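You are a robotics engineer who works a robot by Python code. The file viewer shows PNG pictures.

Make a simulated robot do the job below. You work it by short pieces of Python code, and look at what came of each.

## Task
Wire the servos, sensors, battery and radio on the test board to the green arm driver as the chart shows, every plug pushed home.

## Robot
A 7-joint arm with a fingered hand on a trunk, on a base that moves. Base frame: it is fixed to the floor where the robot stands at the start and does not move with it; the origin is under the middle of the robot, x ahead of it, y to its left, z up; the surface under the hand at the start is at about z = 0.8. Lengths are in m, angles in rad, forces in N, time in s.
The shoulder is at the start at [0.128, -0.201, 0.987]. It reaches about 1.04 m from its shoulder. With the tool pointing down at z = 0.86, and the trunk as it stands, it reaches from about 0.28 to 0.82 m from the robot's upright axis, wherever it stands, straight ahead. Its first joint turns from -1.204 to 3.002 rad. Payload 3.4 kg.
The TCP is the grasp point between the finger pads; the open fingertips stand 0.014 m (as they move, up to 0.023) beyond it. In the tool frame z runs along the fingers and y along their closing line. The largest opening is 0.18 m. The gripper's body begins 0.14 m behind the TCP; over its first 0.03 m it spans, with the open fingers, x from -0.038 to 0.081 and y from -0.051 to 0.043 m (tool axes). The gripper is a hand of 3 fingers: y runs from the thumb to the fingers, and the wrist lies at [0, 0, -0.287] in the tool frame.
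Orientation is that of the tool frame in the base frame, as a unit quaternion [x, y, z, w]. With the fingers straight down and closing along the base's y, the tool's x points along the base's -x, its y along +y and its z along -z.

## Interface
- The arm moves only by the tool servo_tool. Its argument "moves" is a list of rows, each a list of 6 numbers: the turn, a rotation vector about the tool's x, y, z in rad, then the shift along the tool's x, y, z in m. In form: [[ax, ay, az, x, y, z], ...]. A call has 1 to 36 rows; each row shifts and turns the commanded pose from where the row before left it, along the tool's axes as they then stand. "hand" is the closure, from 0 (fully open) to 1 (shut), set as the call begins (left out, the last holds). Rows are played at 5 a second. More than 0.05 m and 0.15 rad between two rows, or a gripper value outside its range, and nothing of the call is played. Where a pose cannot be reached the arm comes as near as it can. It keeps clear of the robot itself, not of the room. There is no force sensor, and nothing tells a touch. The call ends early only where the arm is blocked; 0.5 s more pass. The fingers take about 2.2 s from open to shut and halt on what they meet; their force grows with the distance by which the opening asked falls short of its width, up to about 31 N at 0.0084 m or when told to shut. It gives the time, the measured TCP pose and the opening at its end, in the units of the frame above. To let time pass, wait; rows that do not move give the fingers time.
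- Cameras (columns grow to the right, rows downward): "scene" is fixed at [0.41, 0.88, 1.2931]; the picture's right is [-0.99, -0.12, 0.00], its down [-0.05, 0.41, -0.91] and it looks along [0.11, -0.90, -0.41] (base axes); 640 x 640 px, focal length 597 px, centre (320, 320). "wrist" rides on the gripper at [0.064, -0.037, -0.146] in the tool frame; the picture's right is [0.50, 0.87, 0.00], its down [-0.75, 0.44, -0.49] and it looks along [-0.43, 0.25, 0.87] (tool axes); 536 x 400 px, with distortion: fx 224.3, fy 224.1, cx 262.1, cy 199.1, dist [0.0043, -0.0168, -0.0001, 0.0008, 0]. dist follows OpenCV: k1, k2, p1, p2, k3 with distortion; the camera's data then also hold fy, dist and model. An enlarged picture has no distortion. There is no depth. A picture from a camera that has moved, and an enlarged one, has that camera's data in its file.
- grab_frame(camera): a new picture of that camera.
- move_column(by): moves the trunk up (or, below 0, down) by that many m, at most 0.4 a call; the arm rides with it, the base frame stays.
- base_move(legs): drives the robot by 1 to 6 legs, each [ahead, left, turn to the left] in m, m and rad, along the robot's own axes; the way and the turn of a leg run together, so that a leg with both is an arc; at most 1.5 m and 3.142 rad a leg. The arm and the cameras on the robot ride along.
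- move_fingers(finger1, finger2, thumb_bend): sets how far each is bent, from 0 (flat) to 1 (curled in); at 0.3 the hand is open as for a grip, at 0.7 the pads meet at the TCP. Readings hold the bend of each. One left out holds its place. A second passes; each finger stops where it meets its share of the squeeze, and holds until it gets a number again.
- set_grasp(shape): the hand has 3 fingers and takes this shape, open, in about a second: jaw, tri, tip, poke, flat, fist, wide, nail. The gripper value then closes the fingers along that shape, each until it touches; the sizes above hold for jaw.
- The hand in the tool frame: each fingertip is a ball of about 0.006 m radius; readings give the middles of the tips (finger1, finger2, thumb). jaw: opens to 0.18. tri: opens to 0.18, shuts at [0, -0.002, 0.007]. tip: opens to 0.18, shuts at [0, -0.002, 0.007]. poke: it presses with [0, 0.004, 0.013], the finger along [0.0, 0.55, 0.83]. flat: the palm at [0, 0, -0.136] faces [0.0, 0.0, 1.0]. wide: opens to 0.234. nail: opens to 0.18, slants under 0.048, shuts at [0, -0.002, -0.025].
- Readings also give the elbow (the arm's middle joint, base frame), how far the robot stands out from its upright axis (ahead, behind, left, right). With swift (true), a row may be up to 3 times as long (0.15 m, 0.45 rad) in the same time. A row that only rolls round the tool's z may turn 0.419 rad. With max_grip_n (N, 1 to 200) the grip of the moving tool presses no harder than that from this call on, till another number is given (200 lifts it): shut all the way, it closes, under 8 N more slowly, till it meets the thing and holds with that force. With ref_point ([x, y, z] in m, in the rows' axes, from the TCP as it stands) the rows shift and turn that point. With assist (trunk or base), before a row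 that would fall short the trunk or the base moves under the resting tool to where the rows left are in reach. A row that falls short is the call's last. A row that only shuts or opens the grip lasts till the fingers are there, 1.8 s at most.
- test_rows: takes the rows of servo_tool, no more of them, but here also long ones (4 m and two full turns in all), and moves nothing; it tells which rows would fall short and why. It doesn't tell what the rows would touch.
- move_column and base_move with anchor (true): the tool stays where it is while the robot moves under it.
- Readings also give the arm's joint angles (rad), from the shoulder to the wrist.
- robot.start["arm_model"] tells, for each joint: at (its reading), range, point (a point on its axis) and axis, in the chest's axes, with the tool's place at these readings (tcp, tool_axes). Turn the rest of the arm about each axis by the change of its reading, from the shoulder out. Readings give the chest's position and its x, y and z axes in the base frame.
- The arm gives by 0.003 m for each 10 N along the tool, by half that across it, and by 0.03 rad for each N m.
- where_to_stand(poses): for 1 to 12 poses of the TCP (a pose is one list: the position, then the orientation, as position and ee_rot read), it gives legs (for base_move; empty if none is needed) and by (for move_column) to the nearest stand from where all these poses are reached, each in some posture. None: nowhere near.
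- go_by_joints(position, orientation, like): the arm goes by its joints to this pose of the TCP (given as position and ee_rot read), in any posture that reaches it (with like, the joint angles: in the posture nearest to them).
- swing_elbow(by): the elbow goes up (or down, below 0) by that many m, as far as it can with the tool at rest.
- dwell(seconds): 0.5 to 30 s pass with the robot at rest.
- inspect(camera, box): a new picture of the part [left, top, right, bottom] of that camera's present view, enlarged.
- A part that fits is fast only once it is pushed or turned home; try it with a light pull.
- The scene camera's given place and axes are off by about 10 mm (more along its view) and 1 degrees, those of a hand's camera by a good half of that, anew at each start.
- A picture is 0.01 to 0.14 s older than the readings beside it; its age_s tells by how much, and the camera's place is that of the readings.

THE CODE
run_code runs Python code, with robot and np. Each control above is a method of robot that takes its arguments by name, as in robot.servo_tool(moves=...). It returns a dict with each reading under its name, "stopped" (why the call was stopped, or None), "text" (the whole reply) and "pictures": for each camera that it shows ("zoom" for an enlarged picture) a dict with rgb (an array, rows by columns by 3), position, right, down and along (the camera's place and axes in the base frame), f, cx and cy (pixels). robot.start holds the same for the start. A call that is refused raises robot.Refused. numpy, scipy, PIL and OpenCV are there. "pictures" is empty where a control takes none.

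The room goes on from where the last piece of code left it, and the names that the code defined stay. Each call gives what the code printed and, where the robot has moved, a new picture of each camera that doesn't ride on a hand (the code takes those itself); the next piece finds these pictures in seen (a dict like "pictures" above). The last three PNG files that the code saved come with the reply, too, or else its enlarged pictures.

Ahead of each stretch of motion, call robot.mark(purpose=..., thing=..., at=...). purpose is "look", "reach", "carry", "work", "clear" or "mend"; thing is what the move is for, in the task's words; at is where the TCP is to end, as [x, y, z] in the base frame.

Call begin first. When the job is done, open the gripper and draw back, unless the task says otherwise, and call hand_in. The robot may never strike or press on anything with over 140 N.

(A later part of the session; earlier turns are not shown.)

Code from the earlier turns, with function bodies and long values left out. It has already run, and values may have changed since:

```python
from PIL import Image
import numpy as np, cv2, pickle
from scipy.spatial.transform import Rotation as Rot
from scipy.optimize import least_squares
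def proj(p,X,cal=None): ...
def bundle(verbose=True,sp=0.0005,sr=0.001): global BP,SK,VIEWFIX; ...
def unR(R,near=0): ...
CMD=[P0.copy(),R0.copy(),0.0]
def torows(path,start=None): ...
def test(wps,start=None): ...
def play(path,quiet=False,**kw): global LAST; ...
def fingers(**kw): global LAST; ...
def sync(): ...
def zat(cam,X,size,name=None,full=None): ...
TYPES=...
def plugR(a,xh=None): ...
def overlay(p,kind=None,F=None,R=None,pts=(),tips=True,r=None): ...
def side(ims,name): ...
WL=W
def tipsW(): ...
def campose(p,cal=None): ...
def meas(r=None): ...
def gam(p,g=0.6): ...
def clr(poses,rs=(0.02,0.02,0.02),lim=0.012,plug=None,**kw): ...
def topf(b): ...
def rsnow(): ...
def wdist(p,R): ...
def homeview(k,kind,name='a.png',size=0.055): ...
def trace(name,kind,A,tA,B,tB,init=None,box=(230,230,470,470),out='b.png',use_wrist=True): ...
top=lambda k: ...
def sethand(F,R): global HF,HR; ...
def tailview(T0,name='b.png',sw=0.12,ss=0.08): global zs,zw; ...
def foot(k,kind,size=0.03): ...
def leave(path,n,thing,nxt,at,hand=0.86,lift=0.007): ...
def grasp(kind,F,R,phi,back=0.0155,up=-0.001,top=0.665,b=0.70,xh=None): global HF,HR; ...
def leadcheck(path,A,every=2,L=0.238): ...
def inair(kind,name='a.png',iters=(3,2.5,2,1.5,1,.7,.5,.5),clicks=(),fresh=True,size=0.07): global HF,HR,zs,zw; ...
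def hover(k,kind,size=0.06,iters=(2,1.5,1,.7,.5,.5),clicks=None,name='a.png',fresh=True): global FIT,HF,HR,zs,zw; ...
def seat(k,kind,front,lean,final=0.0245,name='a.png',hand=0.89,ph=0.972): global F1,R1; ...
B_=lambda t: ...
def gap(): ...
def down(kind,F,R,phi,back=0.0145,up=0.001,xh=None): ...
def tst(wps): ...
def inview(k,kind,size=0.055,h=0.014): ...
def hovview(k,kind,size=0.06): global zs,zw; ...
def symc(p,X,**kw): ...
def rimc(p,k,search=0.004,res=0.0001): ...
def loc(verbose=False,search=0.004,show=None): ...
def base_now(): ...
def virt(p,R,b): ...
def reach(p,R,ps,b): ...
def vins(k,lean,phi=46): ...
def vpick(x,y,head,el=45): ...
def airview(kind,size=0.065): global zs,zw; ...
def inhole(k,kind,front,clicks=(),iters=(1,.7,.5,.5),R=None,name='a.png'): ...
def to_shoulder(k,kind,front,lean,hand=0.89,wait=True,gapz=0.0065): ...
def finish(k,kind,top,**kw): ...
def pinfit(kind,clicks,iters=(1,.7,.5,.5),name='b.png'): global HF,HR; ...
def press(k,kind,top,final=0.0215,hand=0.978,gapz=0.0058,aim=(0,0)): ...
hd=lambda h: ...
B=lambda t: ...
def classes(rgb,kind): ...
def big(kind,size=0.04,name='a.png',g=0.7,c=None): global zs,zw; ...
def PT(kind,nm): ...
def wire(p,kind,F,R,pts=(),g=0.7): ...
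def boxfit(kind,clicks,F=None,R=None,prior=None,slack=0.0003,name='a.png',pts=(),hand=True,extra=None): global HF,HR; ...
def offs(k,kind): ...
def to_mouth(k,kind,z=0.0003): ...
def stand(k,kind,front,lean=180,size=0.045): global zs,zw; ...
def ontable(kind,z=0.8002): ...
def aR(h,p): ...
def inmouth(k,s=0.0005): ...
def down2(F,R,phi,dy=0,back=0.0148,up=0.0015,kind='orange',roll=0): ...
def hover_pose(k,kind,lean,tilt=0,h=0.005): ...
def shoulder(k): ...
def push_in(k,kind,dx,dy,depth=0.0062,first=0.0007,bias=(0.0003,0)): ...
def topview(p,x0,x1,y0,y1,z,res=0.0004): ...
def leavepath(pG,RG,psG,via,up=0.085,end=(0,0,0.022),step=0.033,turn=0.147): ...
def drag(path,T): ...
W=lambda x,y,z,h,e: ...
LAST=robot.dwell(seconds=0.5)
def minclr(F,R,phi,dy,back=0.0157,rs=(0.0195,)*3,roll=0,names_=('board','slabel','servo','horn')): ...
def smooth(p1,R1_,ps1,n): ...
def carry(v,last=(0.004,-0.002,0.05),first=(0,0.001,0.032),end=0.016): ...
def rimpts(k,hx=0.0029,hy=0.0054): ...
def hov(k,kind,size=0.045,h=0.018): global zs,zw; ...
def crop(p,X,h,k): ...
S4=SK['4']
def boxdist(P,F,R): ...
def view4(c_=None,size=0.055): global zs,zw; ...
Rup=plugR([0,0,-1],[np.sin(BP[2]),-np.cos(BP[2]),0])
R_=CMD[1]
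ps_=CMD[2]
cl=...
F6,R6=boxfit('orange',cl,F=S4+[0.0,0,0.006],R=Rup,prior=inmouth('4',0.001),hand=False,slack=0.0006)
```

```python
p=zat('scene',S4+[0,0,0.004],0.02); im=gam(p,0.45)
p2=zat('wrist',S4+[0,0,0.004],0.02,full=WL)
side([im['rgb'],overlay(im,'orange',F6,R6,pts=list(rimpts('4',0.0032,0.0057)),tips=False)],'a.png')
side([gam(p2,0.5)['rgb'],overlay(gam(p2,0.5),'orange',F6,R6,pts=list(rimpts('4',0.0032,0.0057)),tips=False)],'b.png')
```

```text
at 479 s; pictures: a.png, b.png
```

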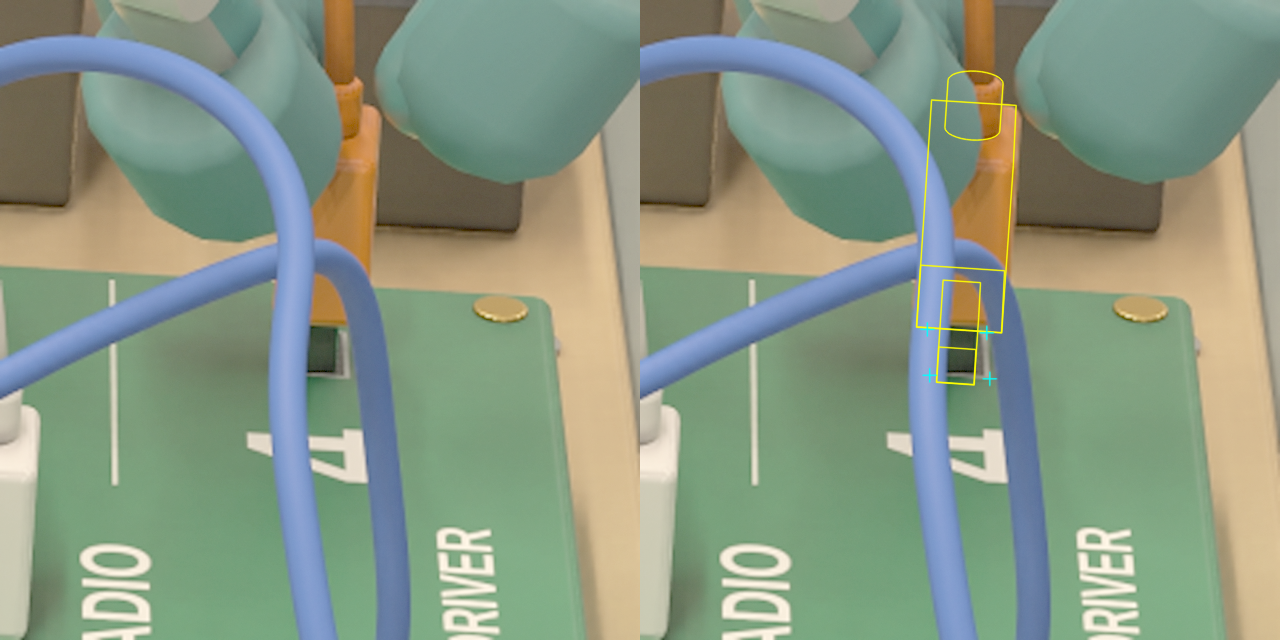

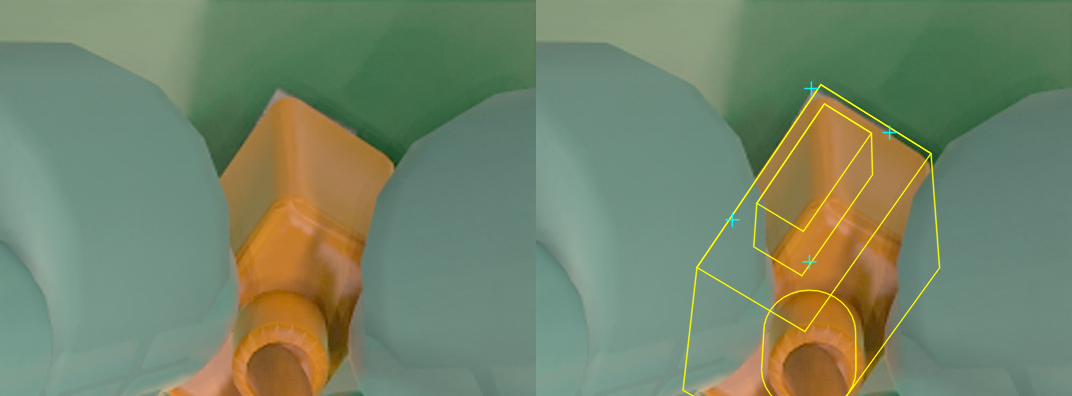

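```python
sync(); R_=CMD[1]; ps_=CMD[2]
play([(S4+np.array(d)*1e-3,R_,ps_) for d in [(4.8,0.5,39.8),(3.4,0.3,40.0),(2.0,0.0,40.0),(1.2,-0.1,39.6)]],hand=0.978)
loc(); view4(S4+[0.002,0.002,0.016])
```

```text
t 480.2 stop None p [ 0.3327 -0.0643  0.8734] err mm [-0.5 -0.8 -0.6] (read [-1.2  0.1  0.4] ) mrad [-1.6 -0.6 -1. ] q [ 2.3   0.35 -1.52  1.74 -1.22  1.68 -1.32]
   bend [0.69, 0.68, 0.69] tips [[8.2, 4.0, 6.3], [-8.2, 5.0, 7.9], [0.3, -7.4, 7.3]]
  n 2 true err mm [-0.4 -0.8 -0.7] front above [-2.  -0.5 18.7]
tips [[5.0, 7.2, 32.6], [5.7, -9.2, 31.0], [-6.6, -0.6, 31.6]] in plug [[-7.7, -3.8, -25.9], [8.7, -5.8, -24.5], [0.9, 7.1, -24.9]]
at 481 s; pictures: scene, a.png, b.png
```

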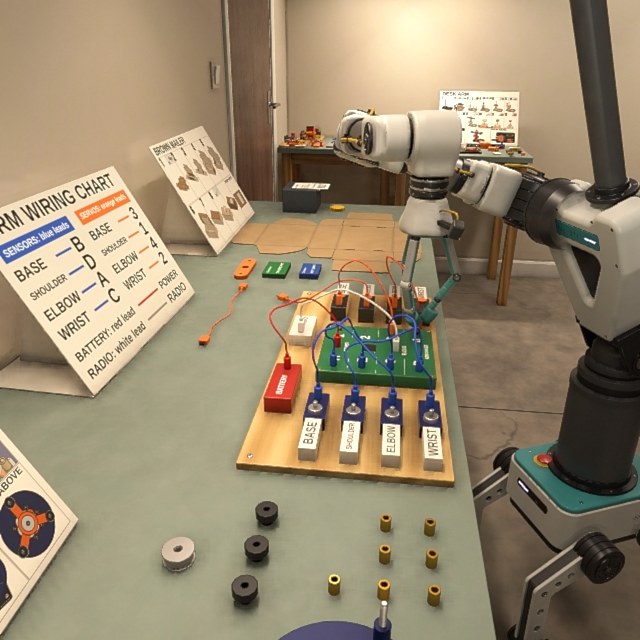

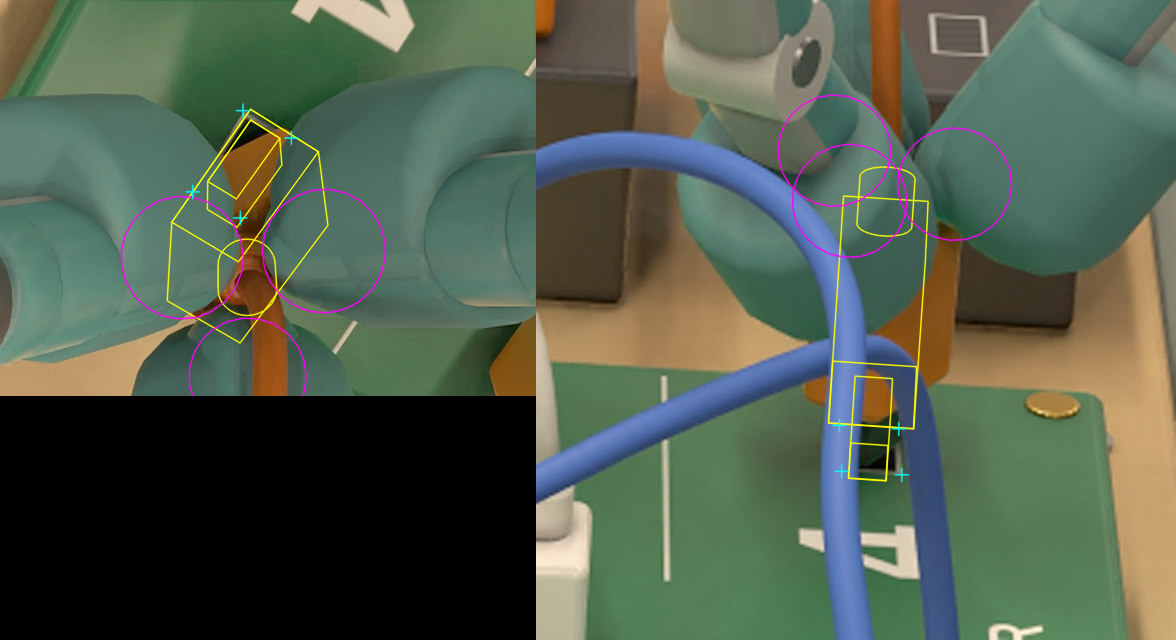

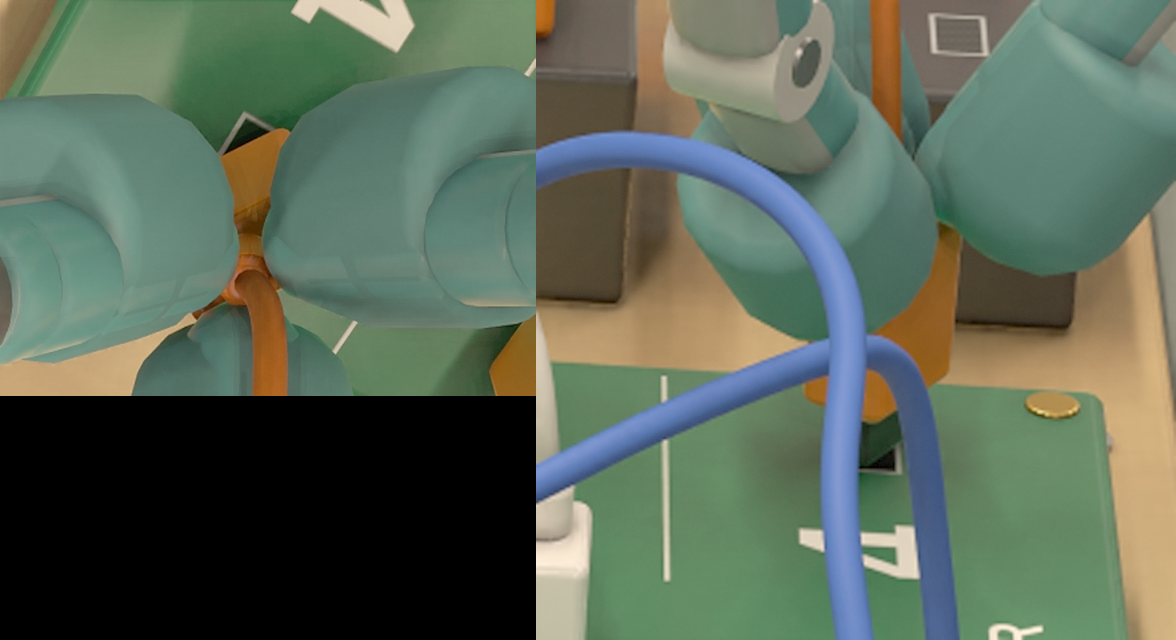

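```python
zs=zat('scene',S4+[0,0,0.012],0.02); zw=zat('wrist',S4+[0.001,0,0.018],0.028,full=WL)
def up2(p,g): return cv2.resize(gam(p,g)['rgb'],None,fx=2,fy=2,interpolation=cv2.INTER_CUBIC)
Image.fromarray(up2(zs,0.45)).save('a.png'); Image.fromarray(up2(zw,0.5)).save('b.png')
```

```text
at 481 s; pictures: a.png, b.png
```

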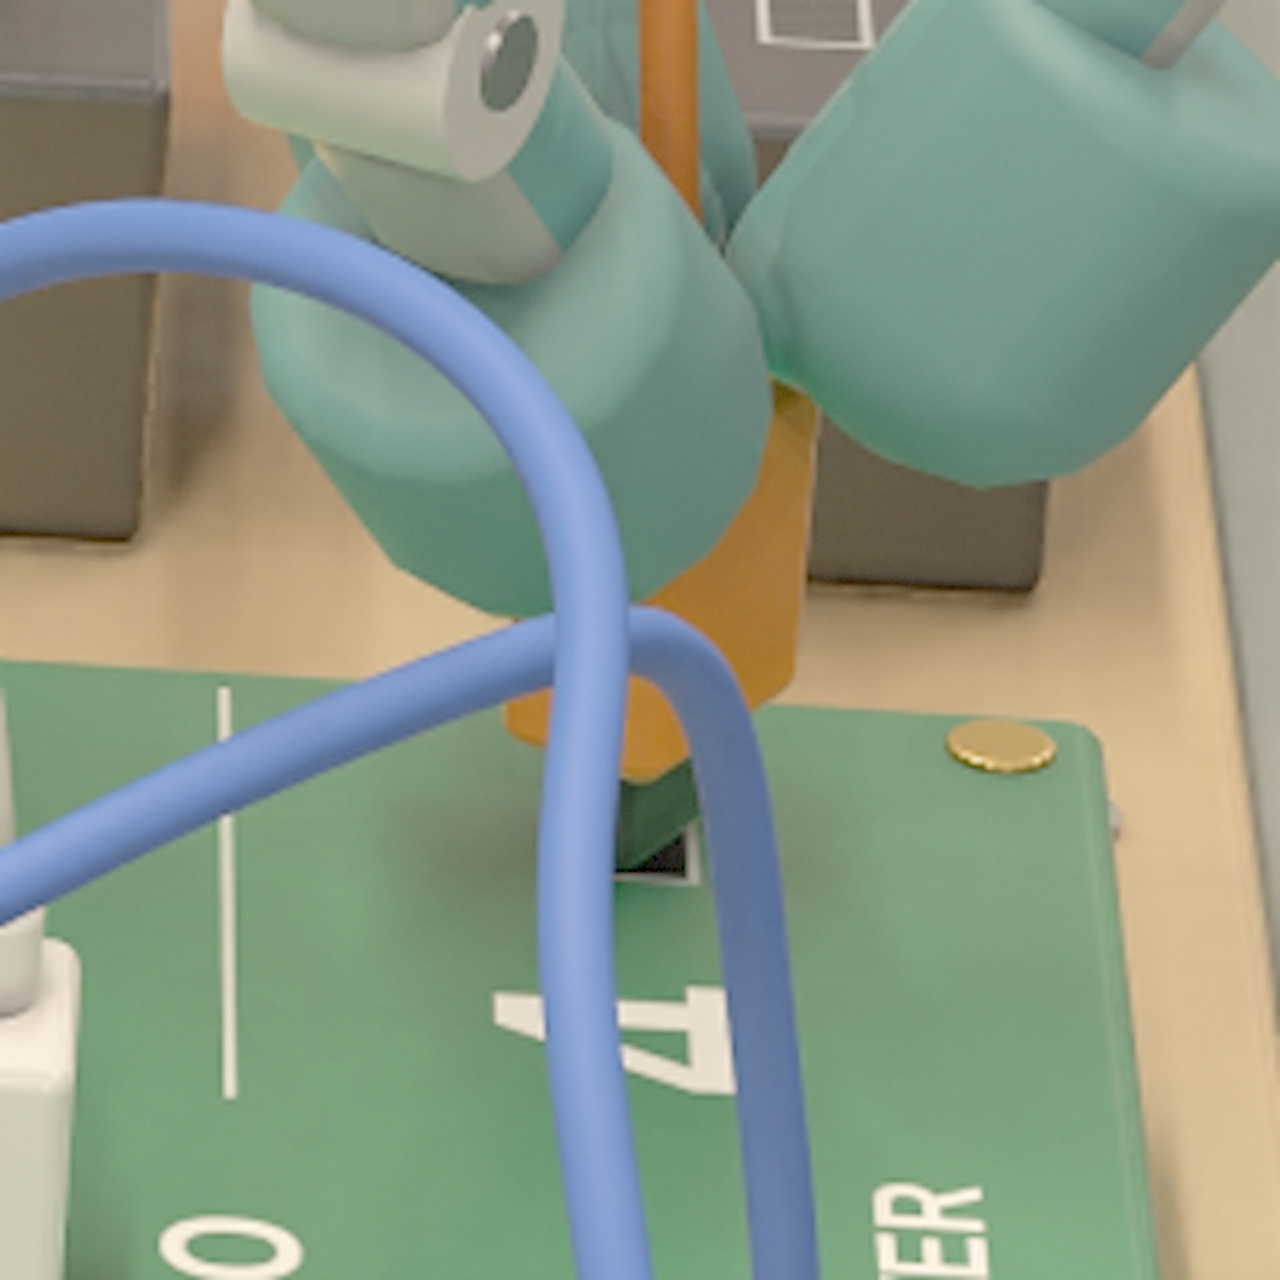

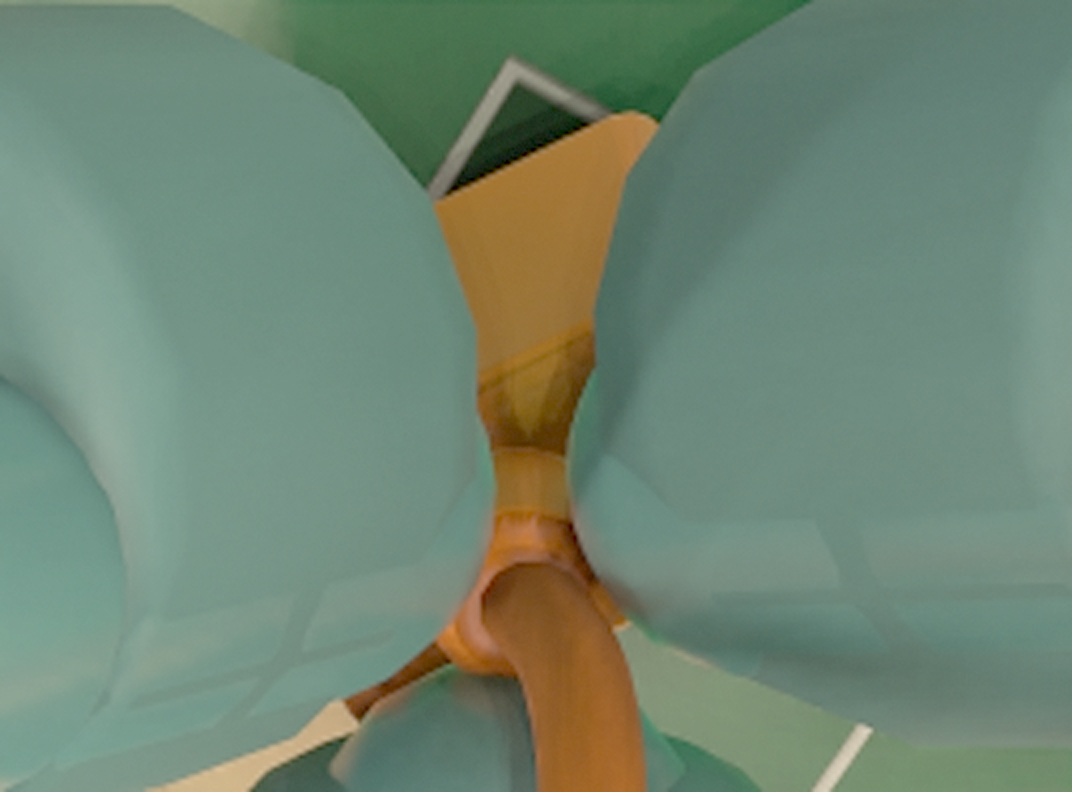

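```python
h=lambda u,v:(u/2,v/2)
cl=[('s','fb1',h(506,733)),('s','ft1',h(638,783)),('s','ft2',h(795,681)),('s','rt2',h(816,396)),('w','ft1',h(640,110)),('w','B',h(532,604))]
Rz=lambda d:Rot.from_rotvec([0,0,np.radians(d)]).as_matrix()
F6,R6=boxfit('orange',cl,F=S4+[0.0,0,0.008],R=Rz(-35)@Rup,hand=False,slack=0.0005)
sh=shoulder('4'); print('in plug',np.round((tipsW()-F6)@R6*1e3,1).tolist()); print('twist',np.degrees(np.arctan2(-R6[1,0],-R6[0,0]))-90-np.degrees(BP[2]),'tongue',(F6+R6[:,2]*0.008-S4)*1e3)
```

```text
res mm [0.3 0.2 0.1 1.7 0.3 0.2] off [ 0.1 -0.  -0. ] F [ 0.3317 -0.0636  0.8415] head -118.0 pitch 87.2 x [-0.593 -0.804  0.048]
front [-0.3333 -0.2418  7.0323] shoulder [ 0.1233  0.6161 27.0087] tips [[5.0, 7.2, 32.6], [5.7, -9.2, 31.0], [-6.6, -0.6, 31.6]] tcp [ 0.8353 -0.9462 38.9205]
in plug [[-7.9, -0.0, -26.0], [4.8, -10.4, -23.7], [5.1, 4.7, -24.4]]
twist -35.03459274852474 tongue [-0.5159 -0.585  -0.9582]
at 481 s; pictures: a.png
```

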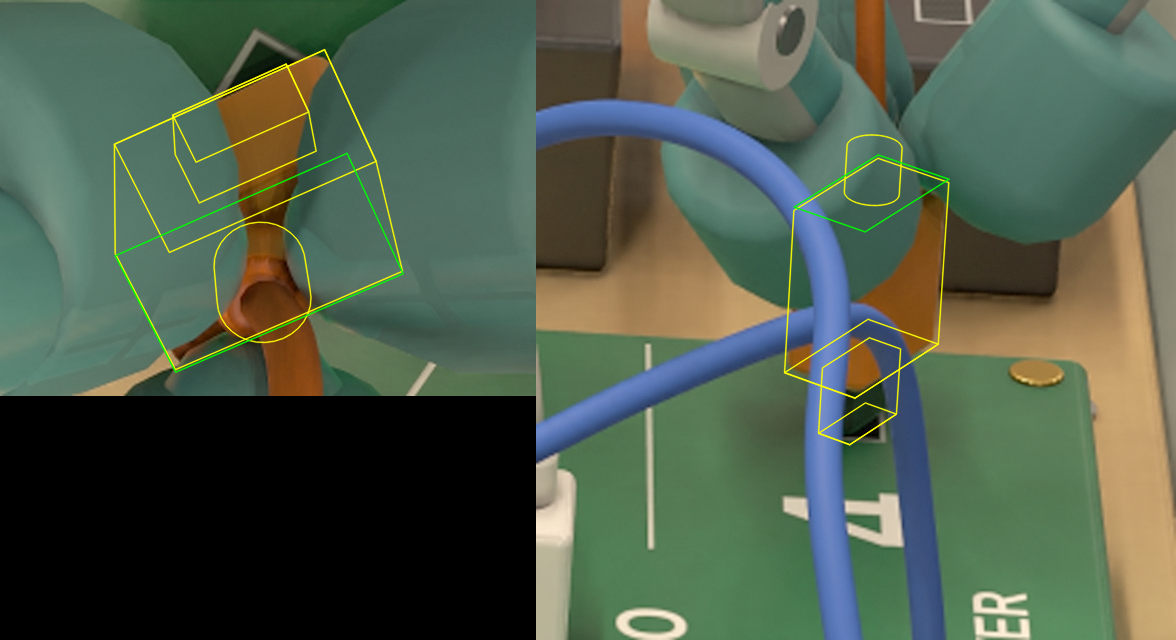

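```python
c0=CMD[0].copy(); R0_=CMD[1].copy(); ps0=CMD[2]; ax=np.r_[sh[:2],0]+(c0-meas()[0])*[1,1,0]
def twistpath(deg,n,dz=-0.0012,dxy=(0,0)):
    out=[]
    for i in range(n+1):
        s=i/n; Q=Rz(deg*s); p=ax+Q@((c0-ax)*[1,1,0]); p[2]=c0[2]+dz*min(1,0.6+s); p[:2]+=np.array(dxy)*s
        out.append((p,Q@R0_,ps0+np.radians(deg*s)))
    return out
path=twistpath(36,7,dxy=(0.0,-0.0003))
print([np.round((p[0]-S4)*1e3,1).tolist() for p in path], np.degrees([unR(p[1],p[2])[1] for p in path]))
print(clr(path,rs=rsnow(),lim=0.02)); test(path)
```

```text
[[1.2, -0.1, 38.9], [1.3, -0.1, 38.7], [1.5, -0.0, 38.5], [1.6, 0.0, 38.4], [1.7, 0.1, 38.4], [1.8, 0.1, 38.4], [1.9, 0.2, 38.4], [2.0, 0.3, 38.4]] [269.1371 274.28   279.4229 284.5657 289.7086 294.8514 299.9943 305.1371]
{'lead o1': (9.3, 'f1.1', 7)}
at 481 s; pictures: scene
```

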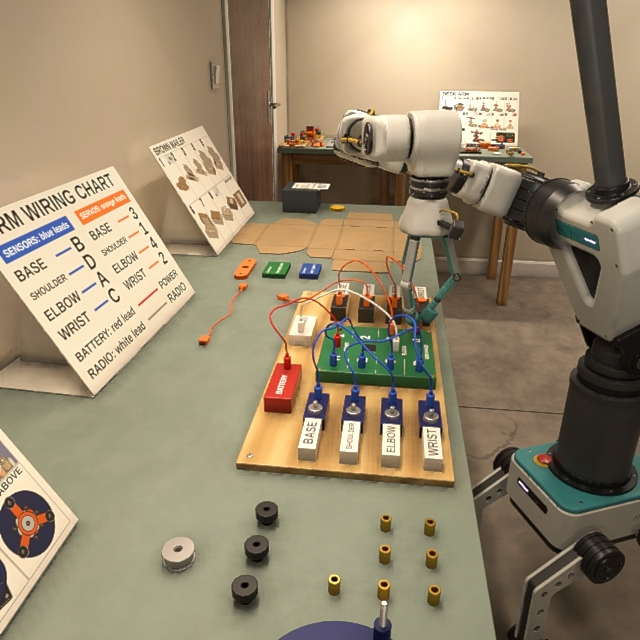

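```python
print(robot.test_rows(moves=torows(path))['text'].split('\nfingertips')[0])
robot.mark(purpose='mend',thing='orange plug in socket 4',at=list(path[-1][0]))
play(path); loc()
def view5():
    global zw,zs
    zs=zat('scene',S4+[0,0,0.012],0.02); zw=zat('wrist',S4+[0.001,0,0.018],0.028,full=WL)
    side([gam(zw,0.5)['rgb'],gam(zs,0.45)['rgb']],'b.png'); print('tips',np.round((tipsW()-S4)*1e3,1).tolist())
view5()
```

```text
every row is in reach
t 482.9 stop None p [ 0.3335 -0.0652  0.8732] err mm [-0.5 -2.2  0.4] (read [-0.1 -0.3  1. ] ) mrad [ 2.6 -3.9  4.3] q [ 2.25  0.35 -1.46  1.74 -1.26  1.73 -1.94]
   bend [0.69, 0.7, 0.69] tips [[6.8, 3.9, 7.2], [-6.2, 5.8, 6.8], [0.2, -7.1, 5.9]]
  n 2 true err mm [-0.7 -0.7 -0. ] front above [-1.2 -1.5 18.1]
tips [[0.6, 7.5, 31.2], [9.7, -2.0, 31.6], [-4.6, -4.3, 32.5]]
at 483 s; pictures: scene, b.png
```

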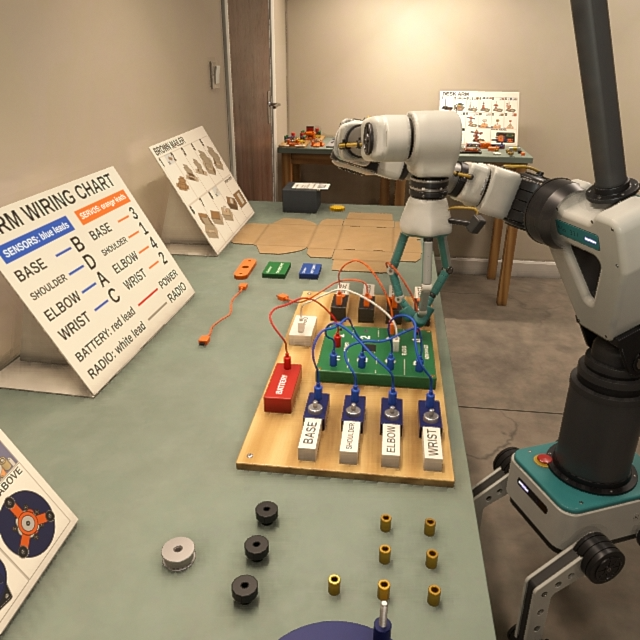

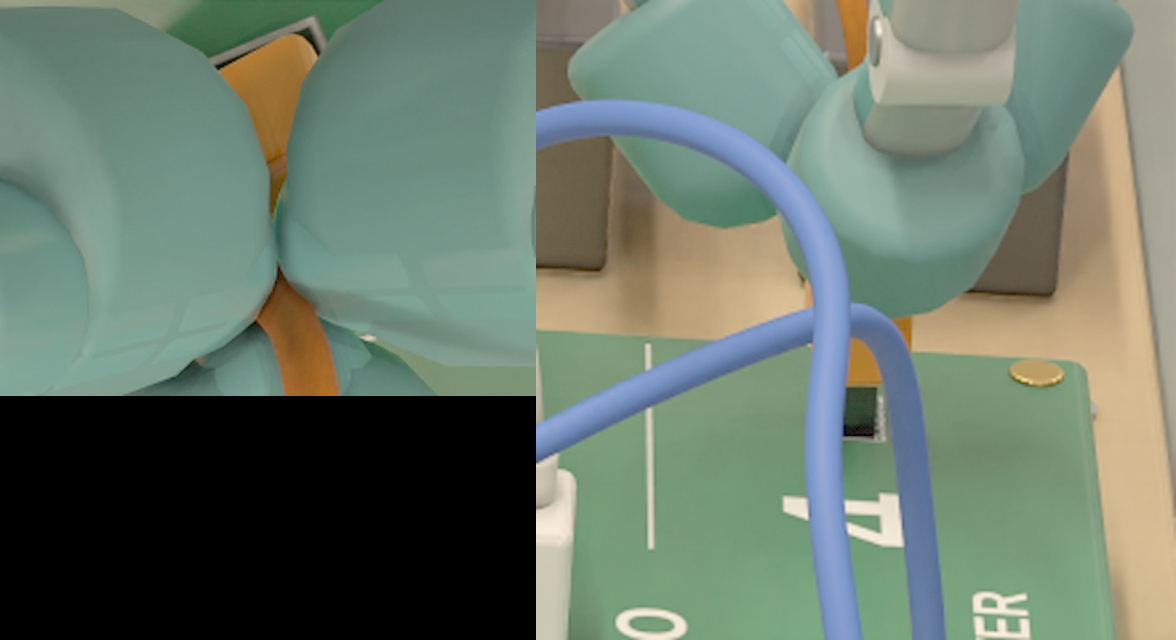

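```python
pz=zat('scene',S4+[0,0,0.004],0.02); u,v=proj(pz,S4).astype(int)
c=gam(pz,0.35)['rgb'][v-80:v+50,u-65:u+65]; A=cv2.resize(c,(780,780),interpolation=cv2.INTER_CUBIC)
B=A.copy()
for X in rimpts('4',0.0032,0.0057):
    q=(proj(pz,X)-[u-65,v-80])*6; cv2.drawMarker(B,(int(q[0]),int(q[1])),(0,255,255),cv2.MARKER_CROSS,14,1)
for fz,col in ((0.006,(255,255,0)),(0.008,(255,0,255))):
    U=np.array([(proj(pz,S4+[0,0,fz]+Rup@np.array([sx*0.008,sy*0.0045,0]))-[u-65,v-80])*6 for sx,sy in((1,1),(1,-1),(-1,-1),(-1,1))]); cv2.polylines(B,[U.astype(np.int32)],True,col,1)
Image.fromarray(np.hstack([A,B])).save('a.png')
pw=zat('wrist',S4+[0.0,0,0.004],0.016,full=WL)
side([gam(pw,0.5)['rgb'],overlay(gam(pw,0.5),'orange',S4+[0,0,0.0065],Rup,pts=list(rimpts('4',0.0032,0.0057)),tips=False)],'b.png')
```

```text
at 483 s; pictures: a.png, b.png
```

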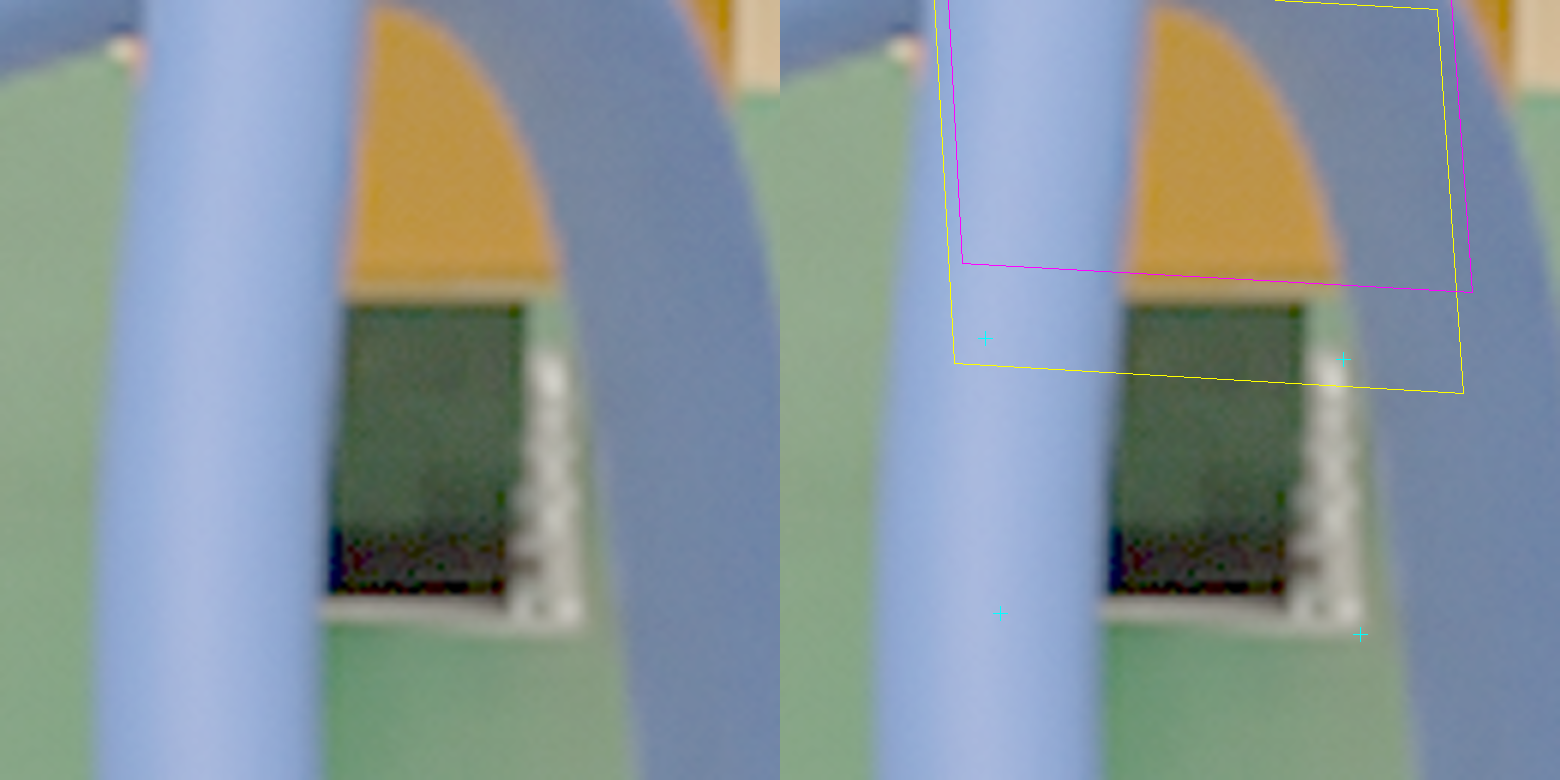

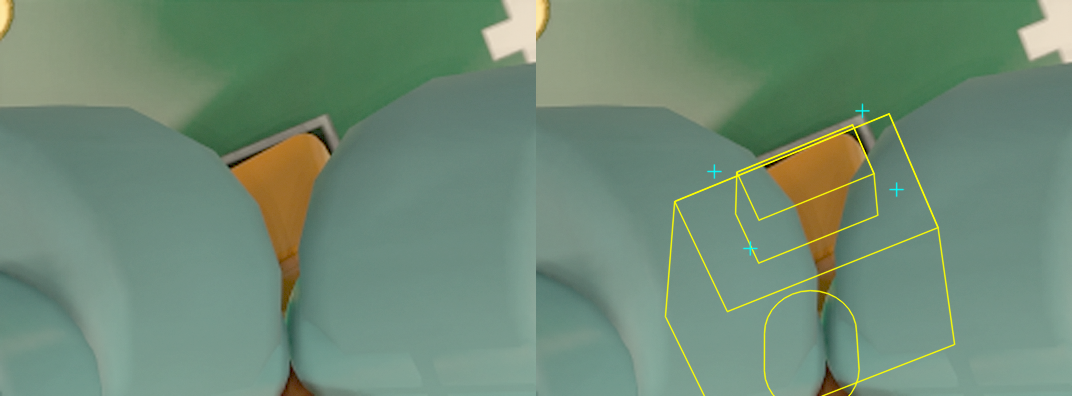

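```python
Image.fromarray(up2(zs,0.45)).save('a.png'); Image.fromarray(up2(zw,0.5)).save('b.png'); print(LAST['bend'],LAST['finger_gap'])
```

```text
[0.69, 0.7, 0.69] 0.0059
at 483 s; pictures: a.png, b.png
```

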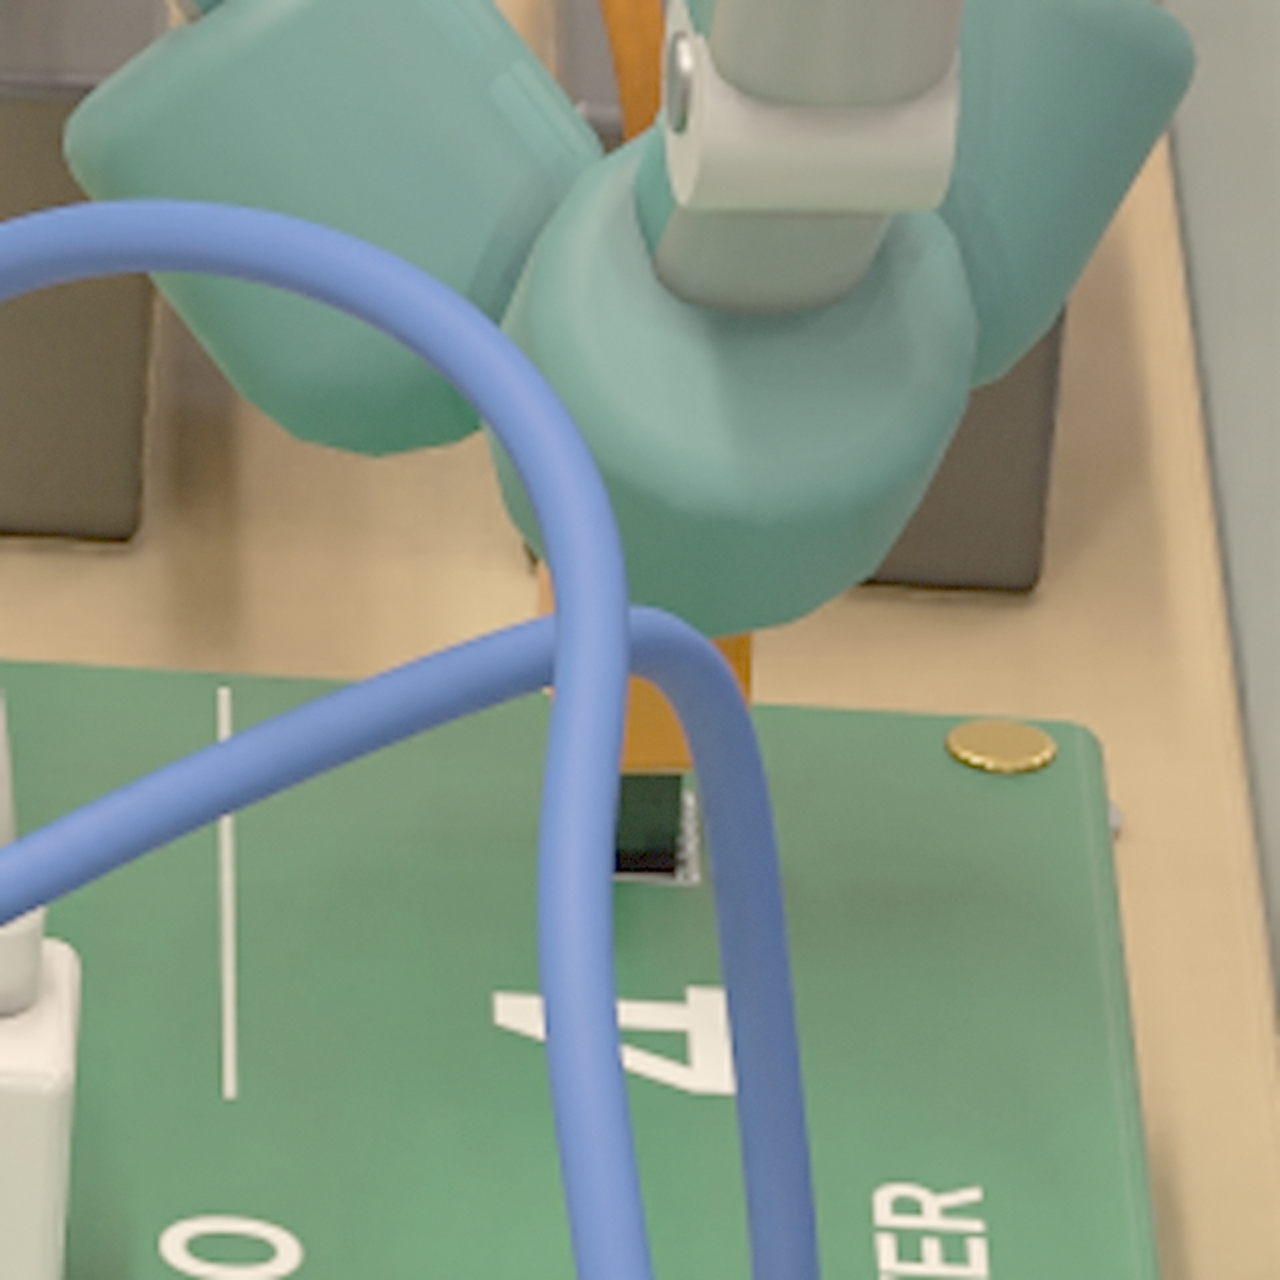

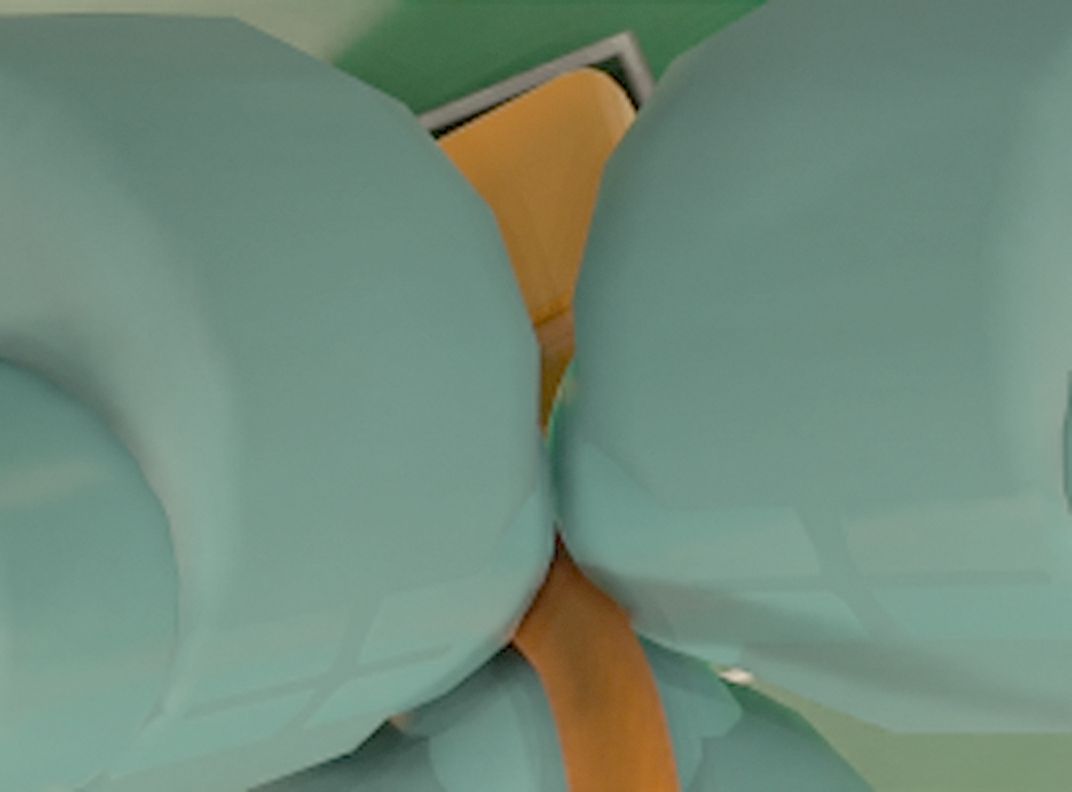

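```python
def edgefit(pts,edges,F,R,prior=None):
    pics=dict(w=zw,s=zs)
    def up(x): return F+x[:3]*1e-3,Rot.from_rotvec(x[3:6]*0.05).as_matrix()@R
    def res(x):
        F2,R2=up(x); out=[]
        for c,n,uv in pts:
            p=pics[c]; k=np.linalg.norm(F-campose(p)[0])/p['f']/0.0003; out+=list((proj(p,F2+R2@np.array(PT('orange',n) if isinstance(n,str) else n))-uv)*k)
        for c,n1,n2,uv in edges:
            p=pics[c]; k=np.linalg.norm(F-campose(p)[0])/p['f']/0.0003; a,b=[proj(p,F2+R2@np.array(PT('orange',n) if isinstance(n,str) else n)) for n in(n1,n2)]; d=(b-a)/np.linalg.norm(b-a); w=np.array(uv)-a; out.append((d[0]*w[1]-d[1]*w[0])*k)
        return np.r_[out,x[:3]/10,x[3:]/5,prior(F2,R2) if prior else []]
    s=least_squares(res,np.zeros(6),loss='soft_l1',f_scale=2); F2,R2=up(s.x); print('res',np.round(s.fun[:-6]*.3,1))
    side([wire(zw,'orange',F2,R2,()),wire(zs,'orange',F2,R2,())],'a.png'); return F2,R2
T1=[-0.0045,0.002,0.0]; T2=[-0.0045,0.002,0.007]; T3=[-0.0045,-0.002,0.007]
F6,R6=edgefit([('w','ft1',h(596,66))],[('w','ft1','ft2',h(445,137)),('w','rt1','rt2',h(550,322)),('s','ft1','fb1',h(660,772)),('s','ft1','rt1',h(752,650)),('s','ft1','rt1',h(750,700)),('s','fb2','rb2',h(538,575)),('s',T1,T2,h(682,790)),('s',T1,T2,h(679,845)),('s',T2,T3,h(645,852))],S4+[0,-0.0025,0.007],Rup,prior=lambda F,R:[(F[2]-S4[2]-0.007)/0.0005])
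sh=shoulder('4'); print('in plug',np.round((tipsW()-F6)@R6*1e3,1).tolist()); print('twist',np.degrees(np.arctan2(-R6[1,0],-R6[0,0]))-90-np.degrees(BP[2]),'tongue',(F6+R6[:,2]*0.007-S4)*1e3)
```

```text
res [-0.2 -0.3  0.5 -0.  -0.1  0.   0.2 -0.1  0.1 -0.   0.1  0. ]
front [ 0.422  -2.1351  7.0938] shoulder [ 0.3877  0.1458 26.9633] tips [[0.6, 7.5, 31.2], [9.7, -2.0, 31.6], [-4.6, -4.3, 32.5]] tcp [ 1.3147 -0.3407 38.383 ]
in plug [[-6.7, -1.1, -25.0], [3.9, -8.8, -24.3], [4.3, 5.6, -25.0]]
twist 9.23424976740598 tongue [ 0.434  -2.9334  0.1395]
at 483 s; pictures: a.png
```

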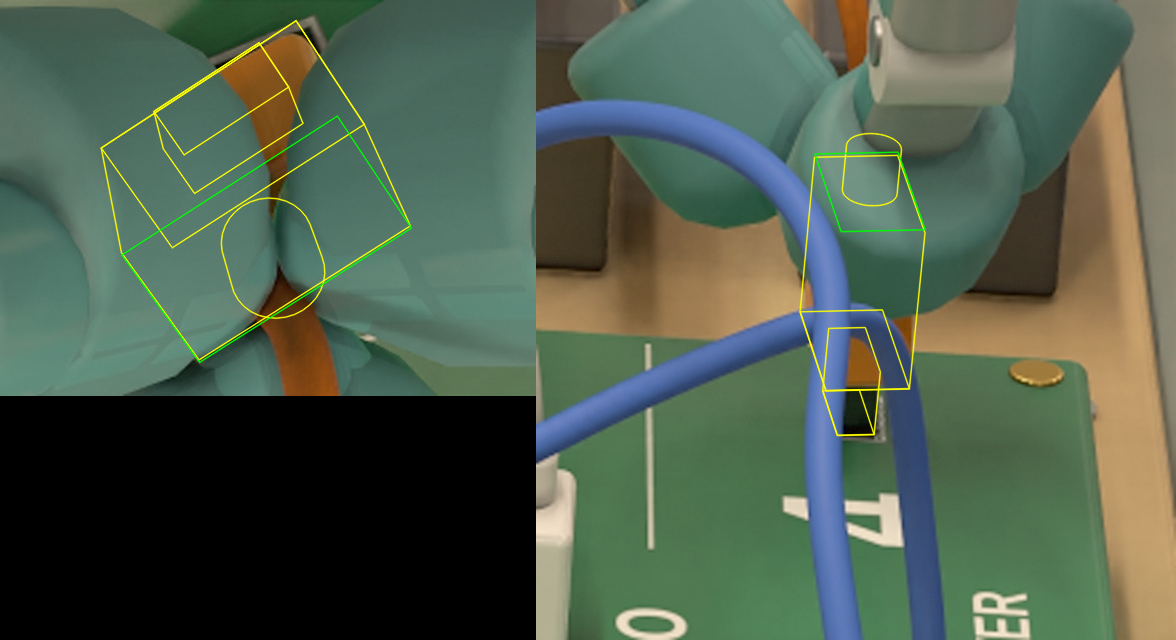

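```python
fingers(finger1=0.70,finger2=0.70,thumb_bend=0.70); print(LAST['finger_gap'])
Q=Rz(-5); c=CMD[0].copy()
play([(c+[-0.0003,0,0.0012],CMD[1],CMD[2]),(c+[-0.0006,0,0.0024],Q@CMD[1],CMD[2]-np.radians(5))]); loc(); view5()
def mouthzoom(name='a.png',k='4'):
    pz=zat('scene',SK[k]+[0,0,0.004],0.02); u,v=proj(pz,SK[k]).astype(int)
    c=gam(pz,0.35)['rgb'][v-130:v+50,u-90:u+90]; Image.fromarray(cv2.resize(c,(720,720),interpolation=cv2.INTER_CUBIC)).save(name)
mouthzoom()
```

```text
t 484.3 stop None p [ 0.3349 -0.0627  0.8734] err mm [0.9 0.4 0.5] (read [1.  0.4 1.5] ) mrad [ 2.1 -4.6  6. ] q [ 2.25  0.34 -1.46  1.74 -1.26  1.73 -1.94]
   bend [0.7, 0.68, 0.68] tips [[3.6, 4.2, 4.4], [-5.0, 12.6, 8.2], [-0.5, -5.2, 5.0]]
0.0
t 485.7 stop None p [ 0.3338 -0.0648  0.8766] err mm [ 0.4 -1.8  1.4] (read [1.3 0.4 1.3] ) mrad [-4.8 -3.4 10.6] q [ 2.26  0.34 -1.46  1.73 -1.25  1.73 -1.86]
   bend [0.7, 0.69, 0.7] tips [[6.5, 3.6, 6.6], [-8.7, 2.8, 8.1], [-0.3, -7.3, 7.8]]
  n 2 true err mm [-0.3 -0.2  0.4] front above [-1.6 -1.  21. ]
tips [[0.8, 7.5, 34.6], [7.9, -6.0, 33.1], [-5.0, -3.9, 33.4]]
at 486 s; pictures: scene, b.png, a.png
```

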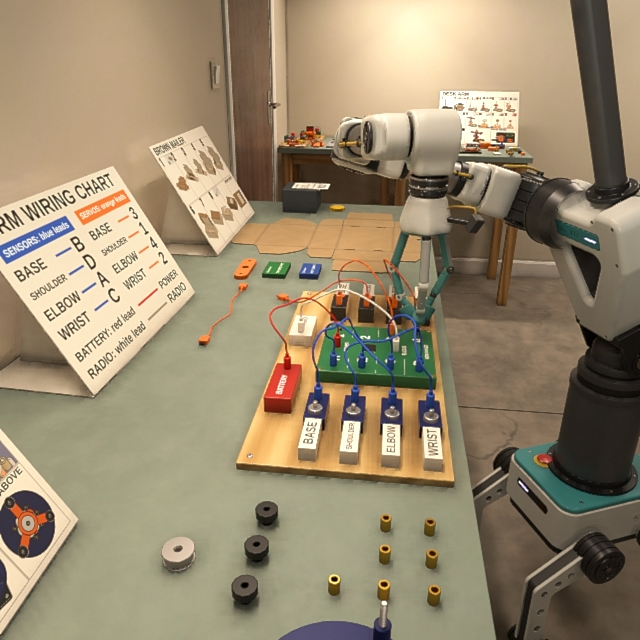

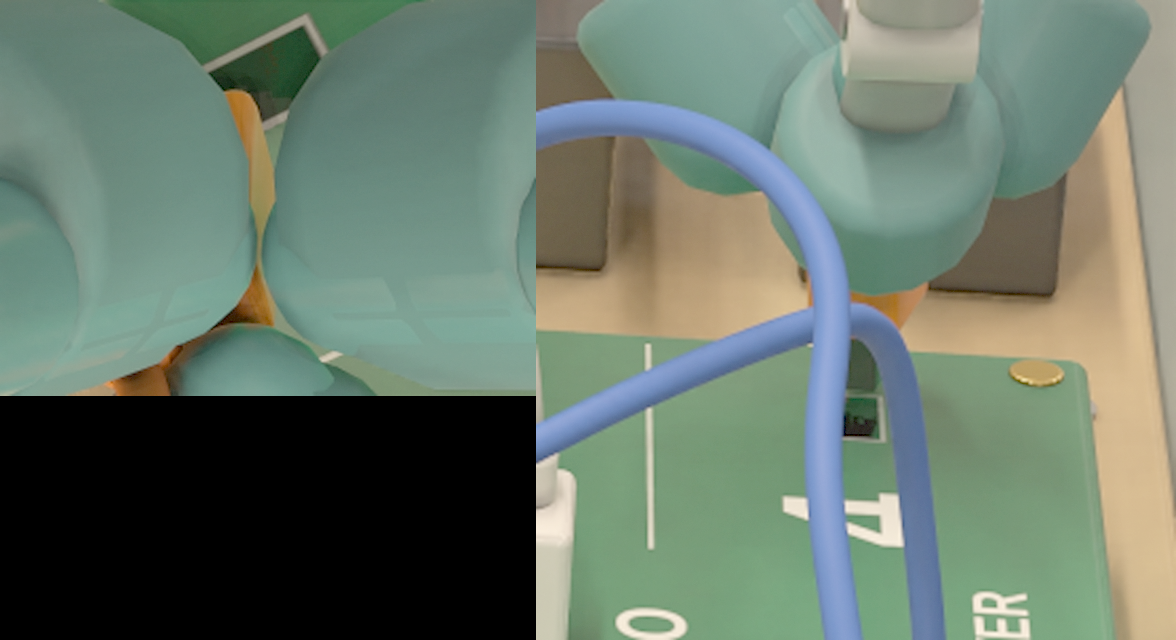

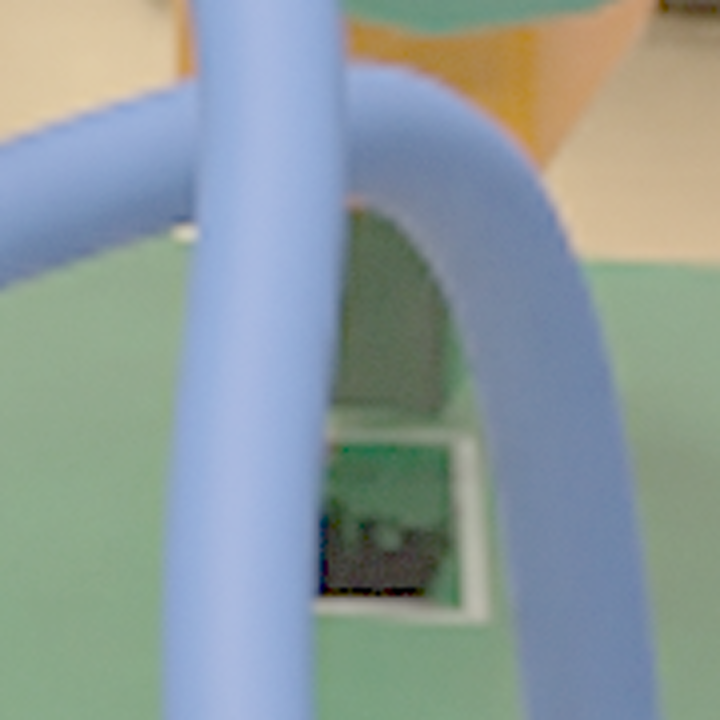

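```python
zs=zat('scene',S4+[0,-0.008,0.018],0.035); zw=zat('wrist',S4+[0.001,-0.008,0.018],0.05,full=WL)
Image.fromarray(up2(zs,0.5)).save('a.png'); Image.fromarray(up2(zw,0.55)).save('b.png'); Image.fromarray(up2(WL,0.7)).save('c.png')
```

```text
at 486 s; pictures: a.png, b.png, c.png
```

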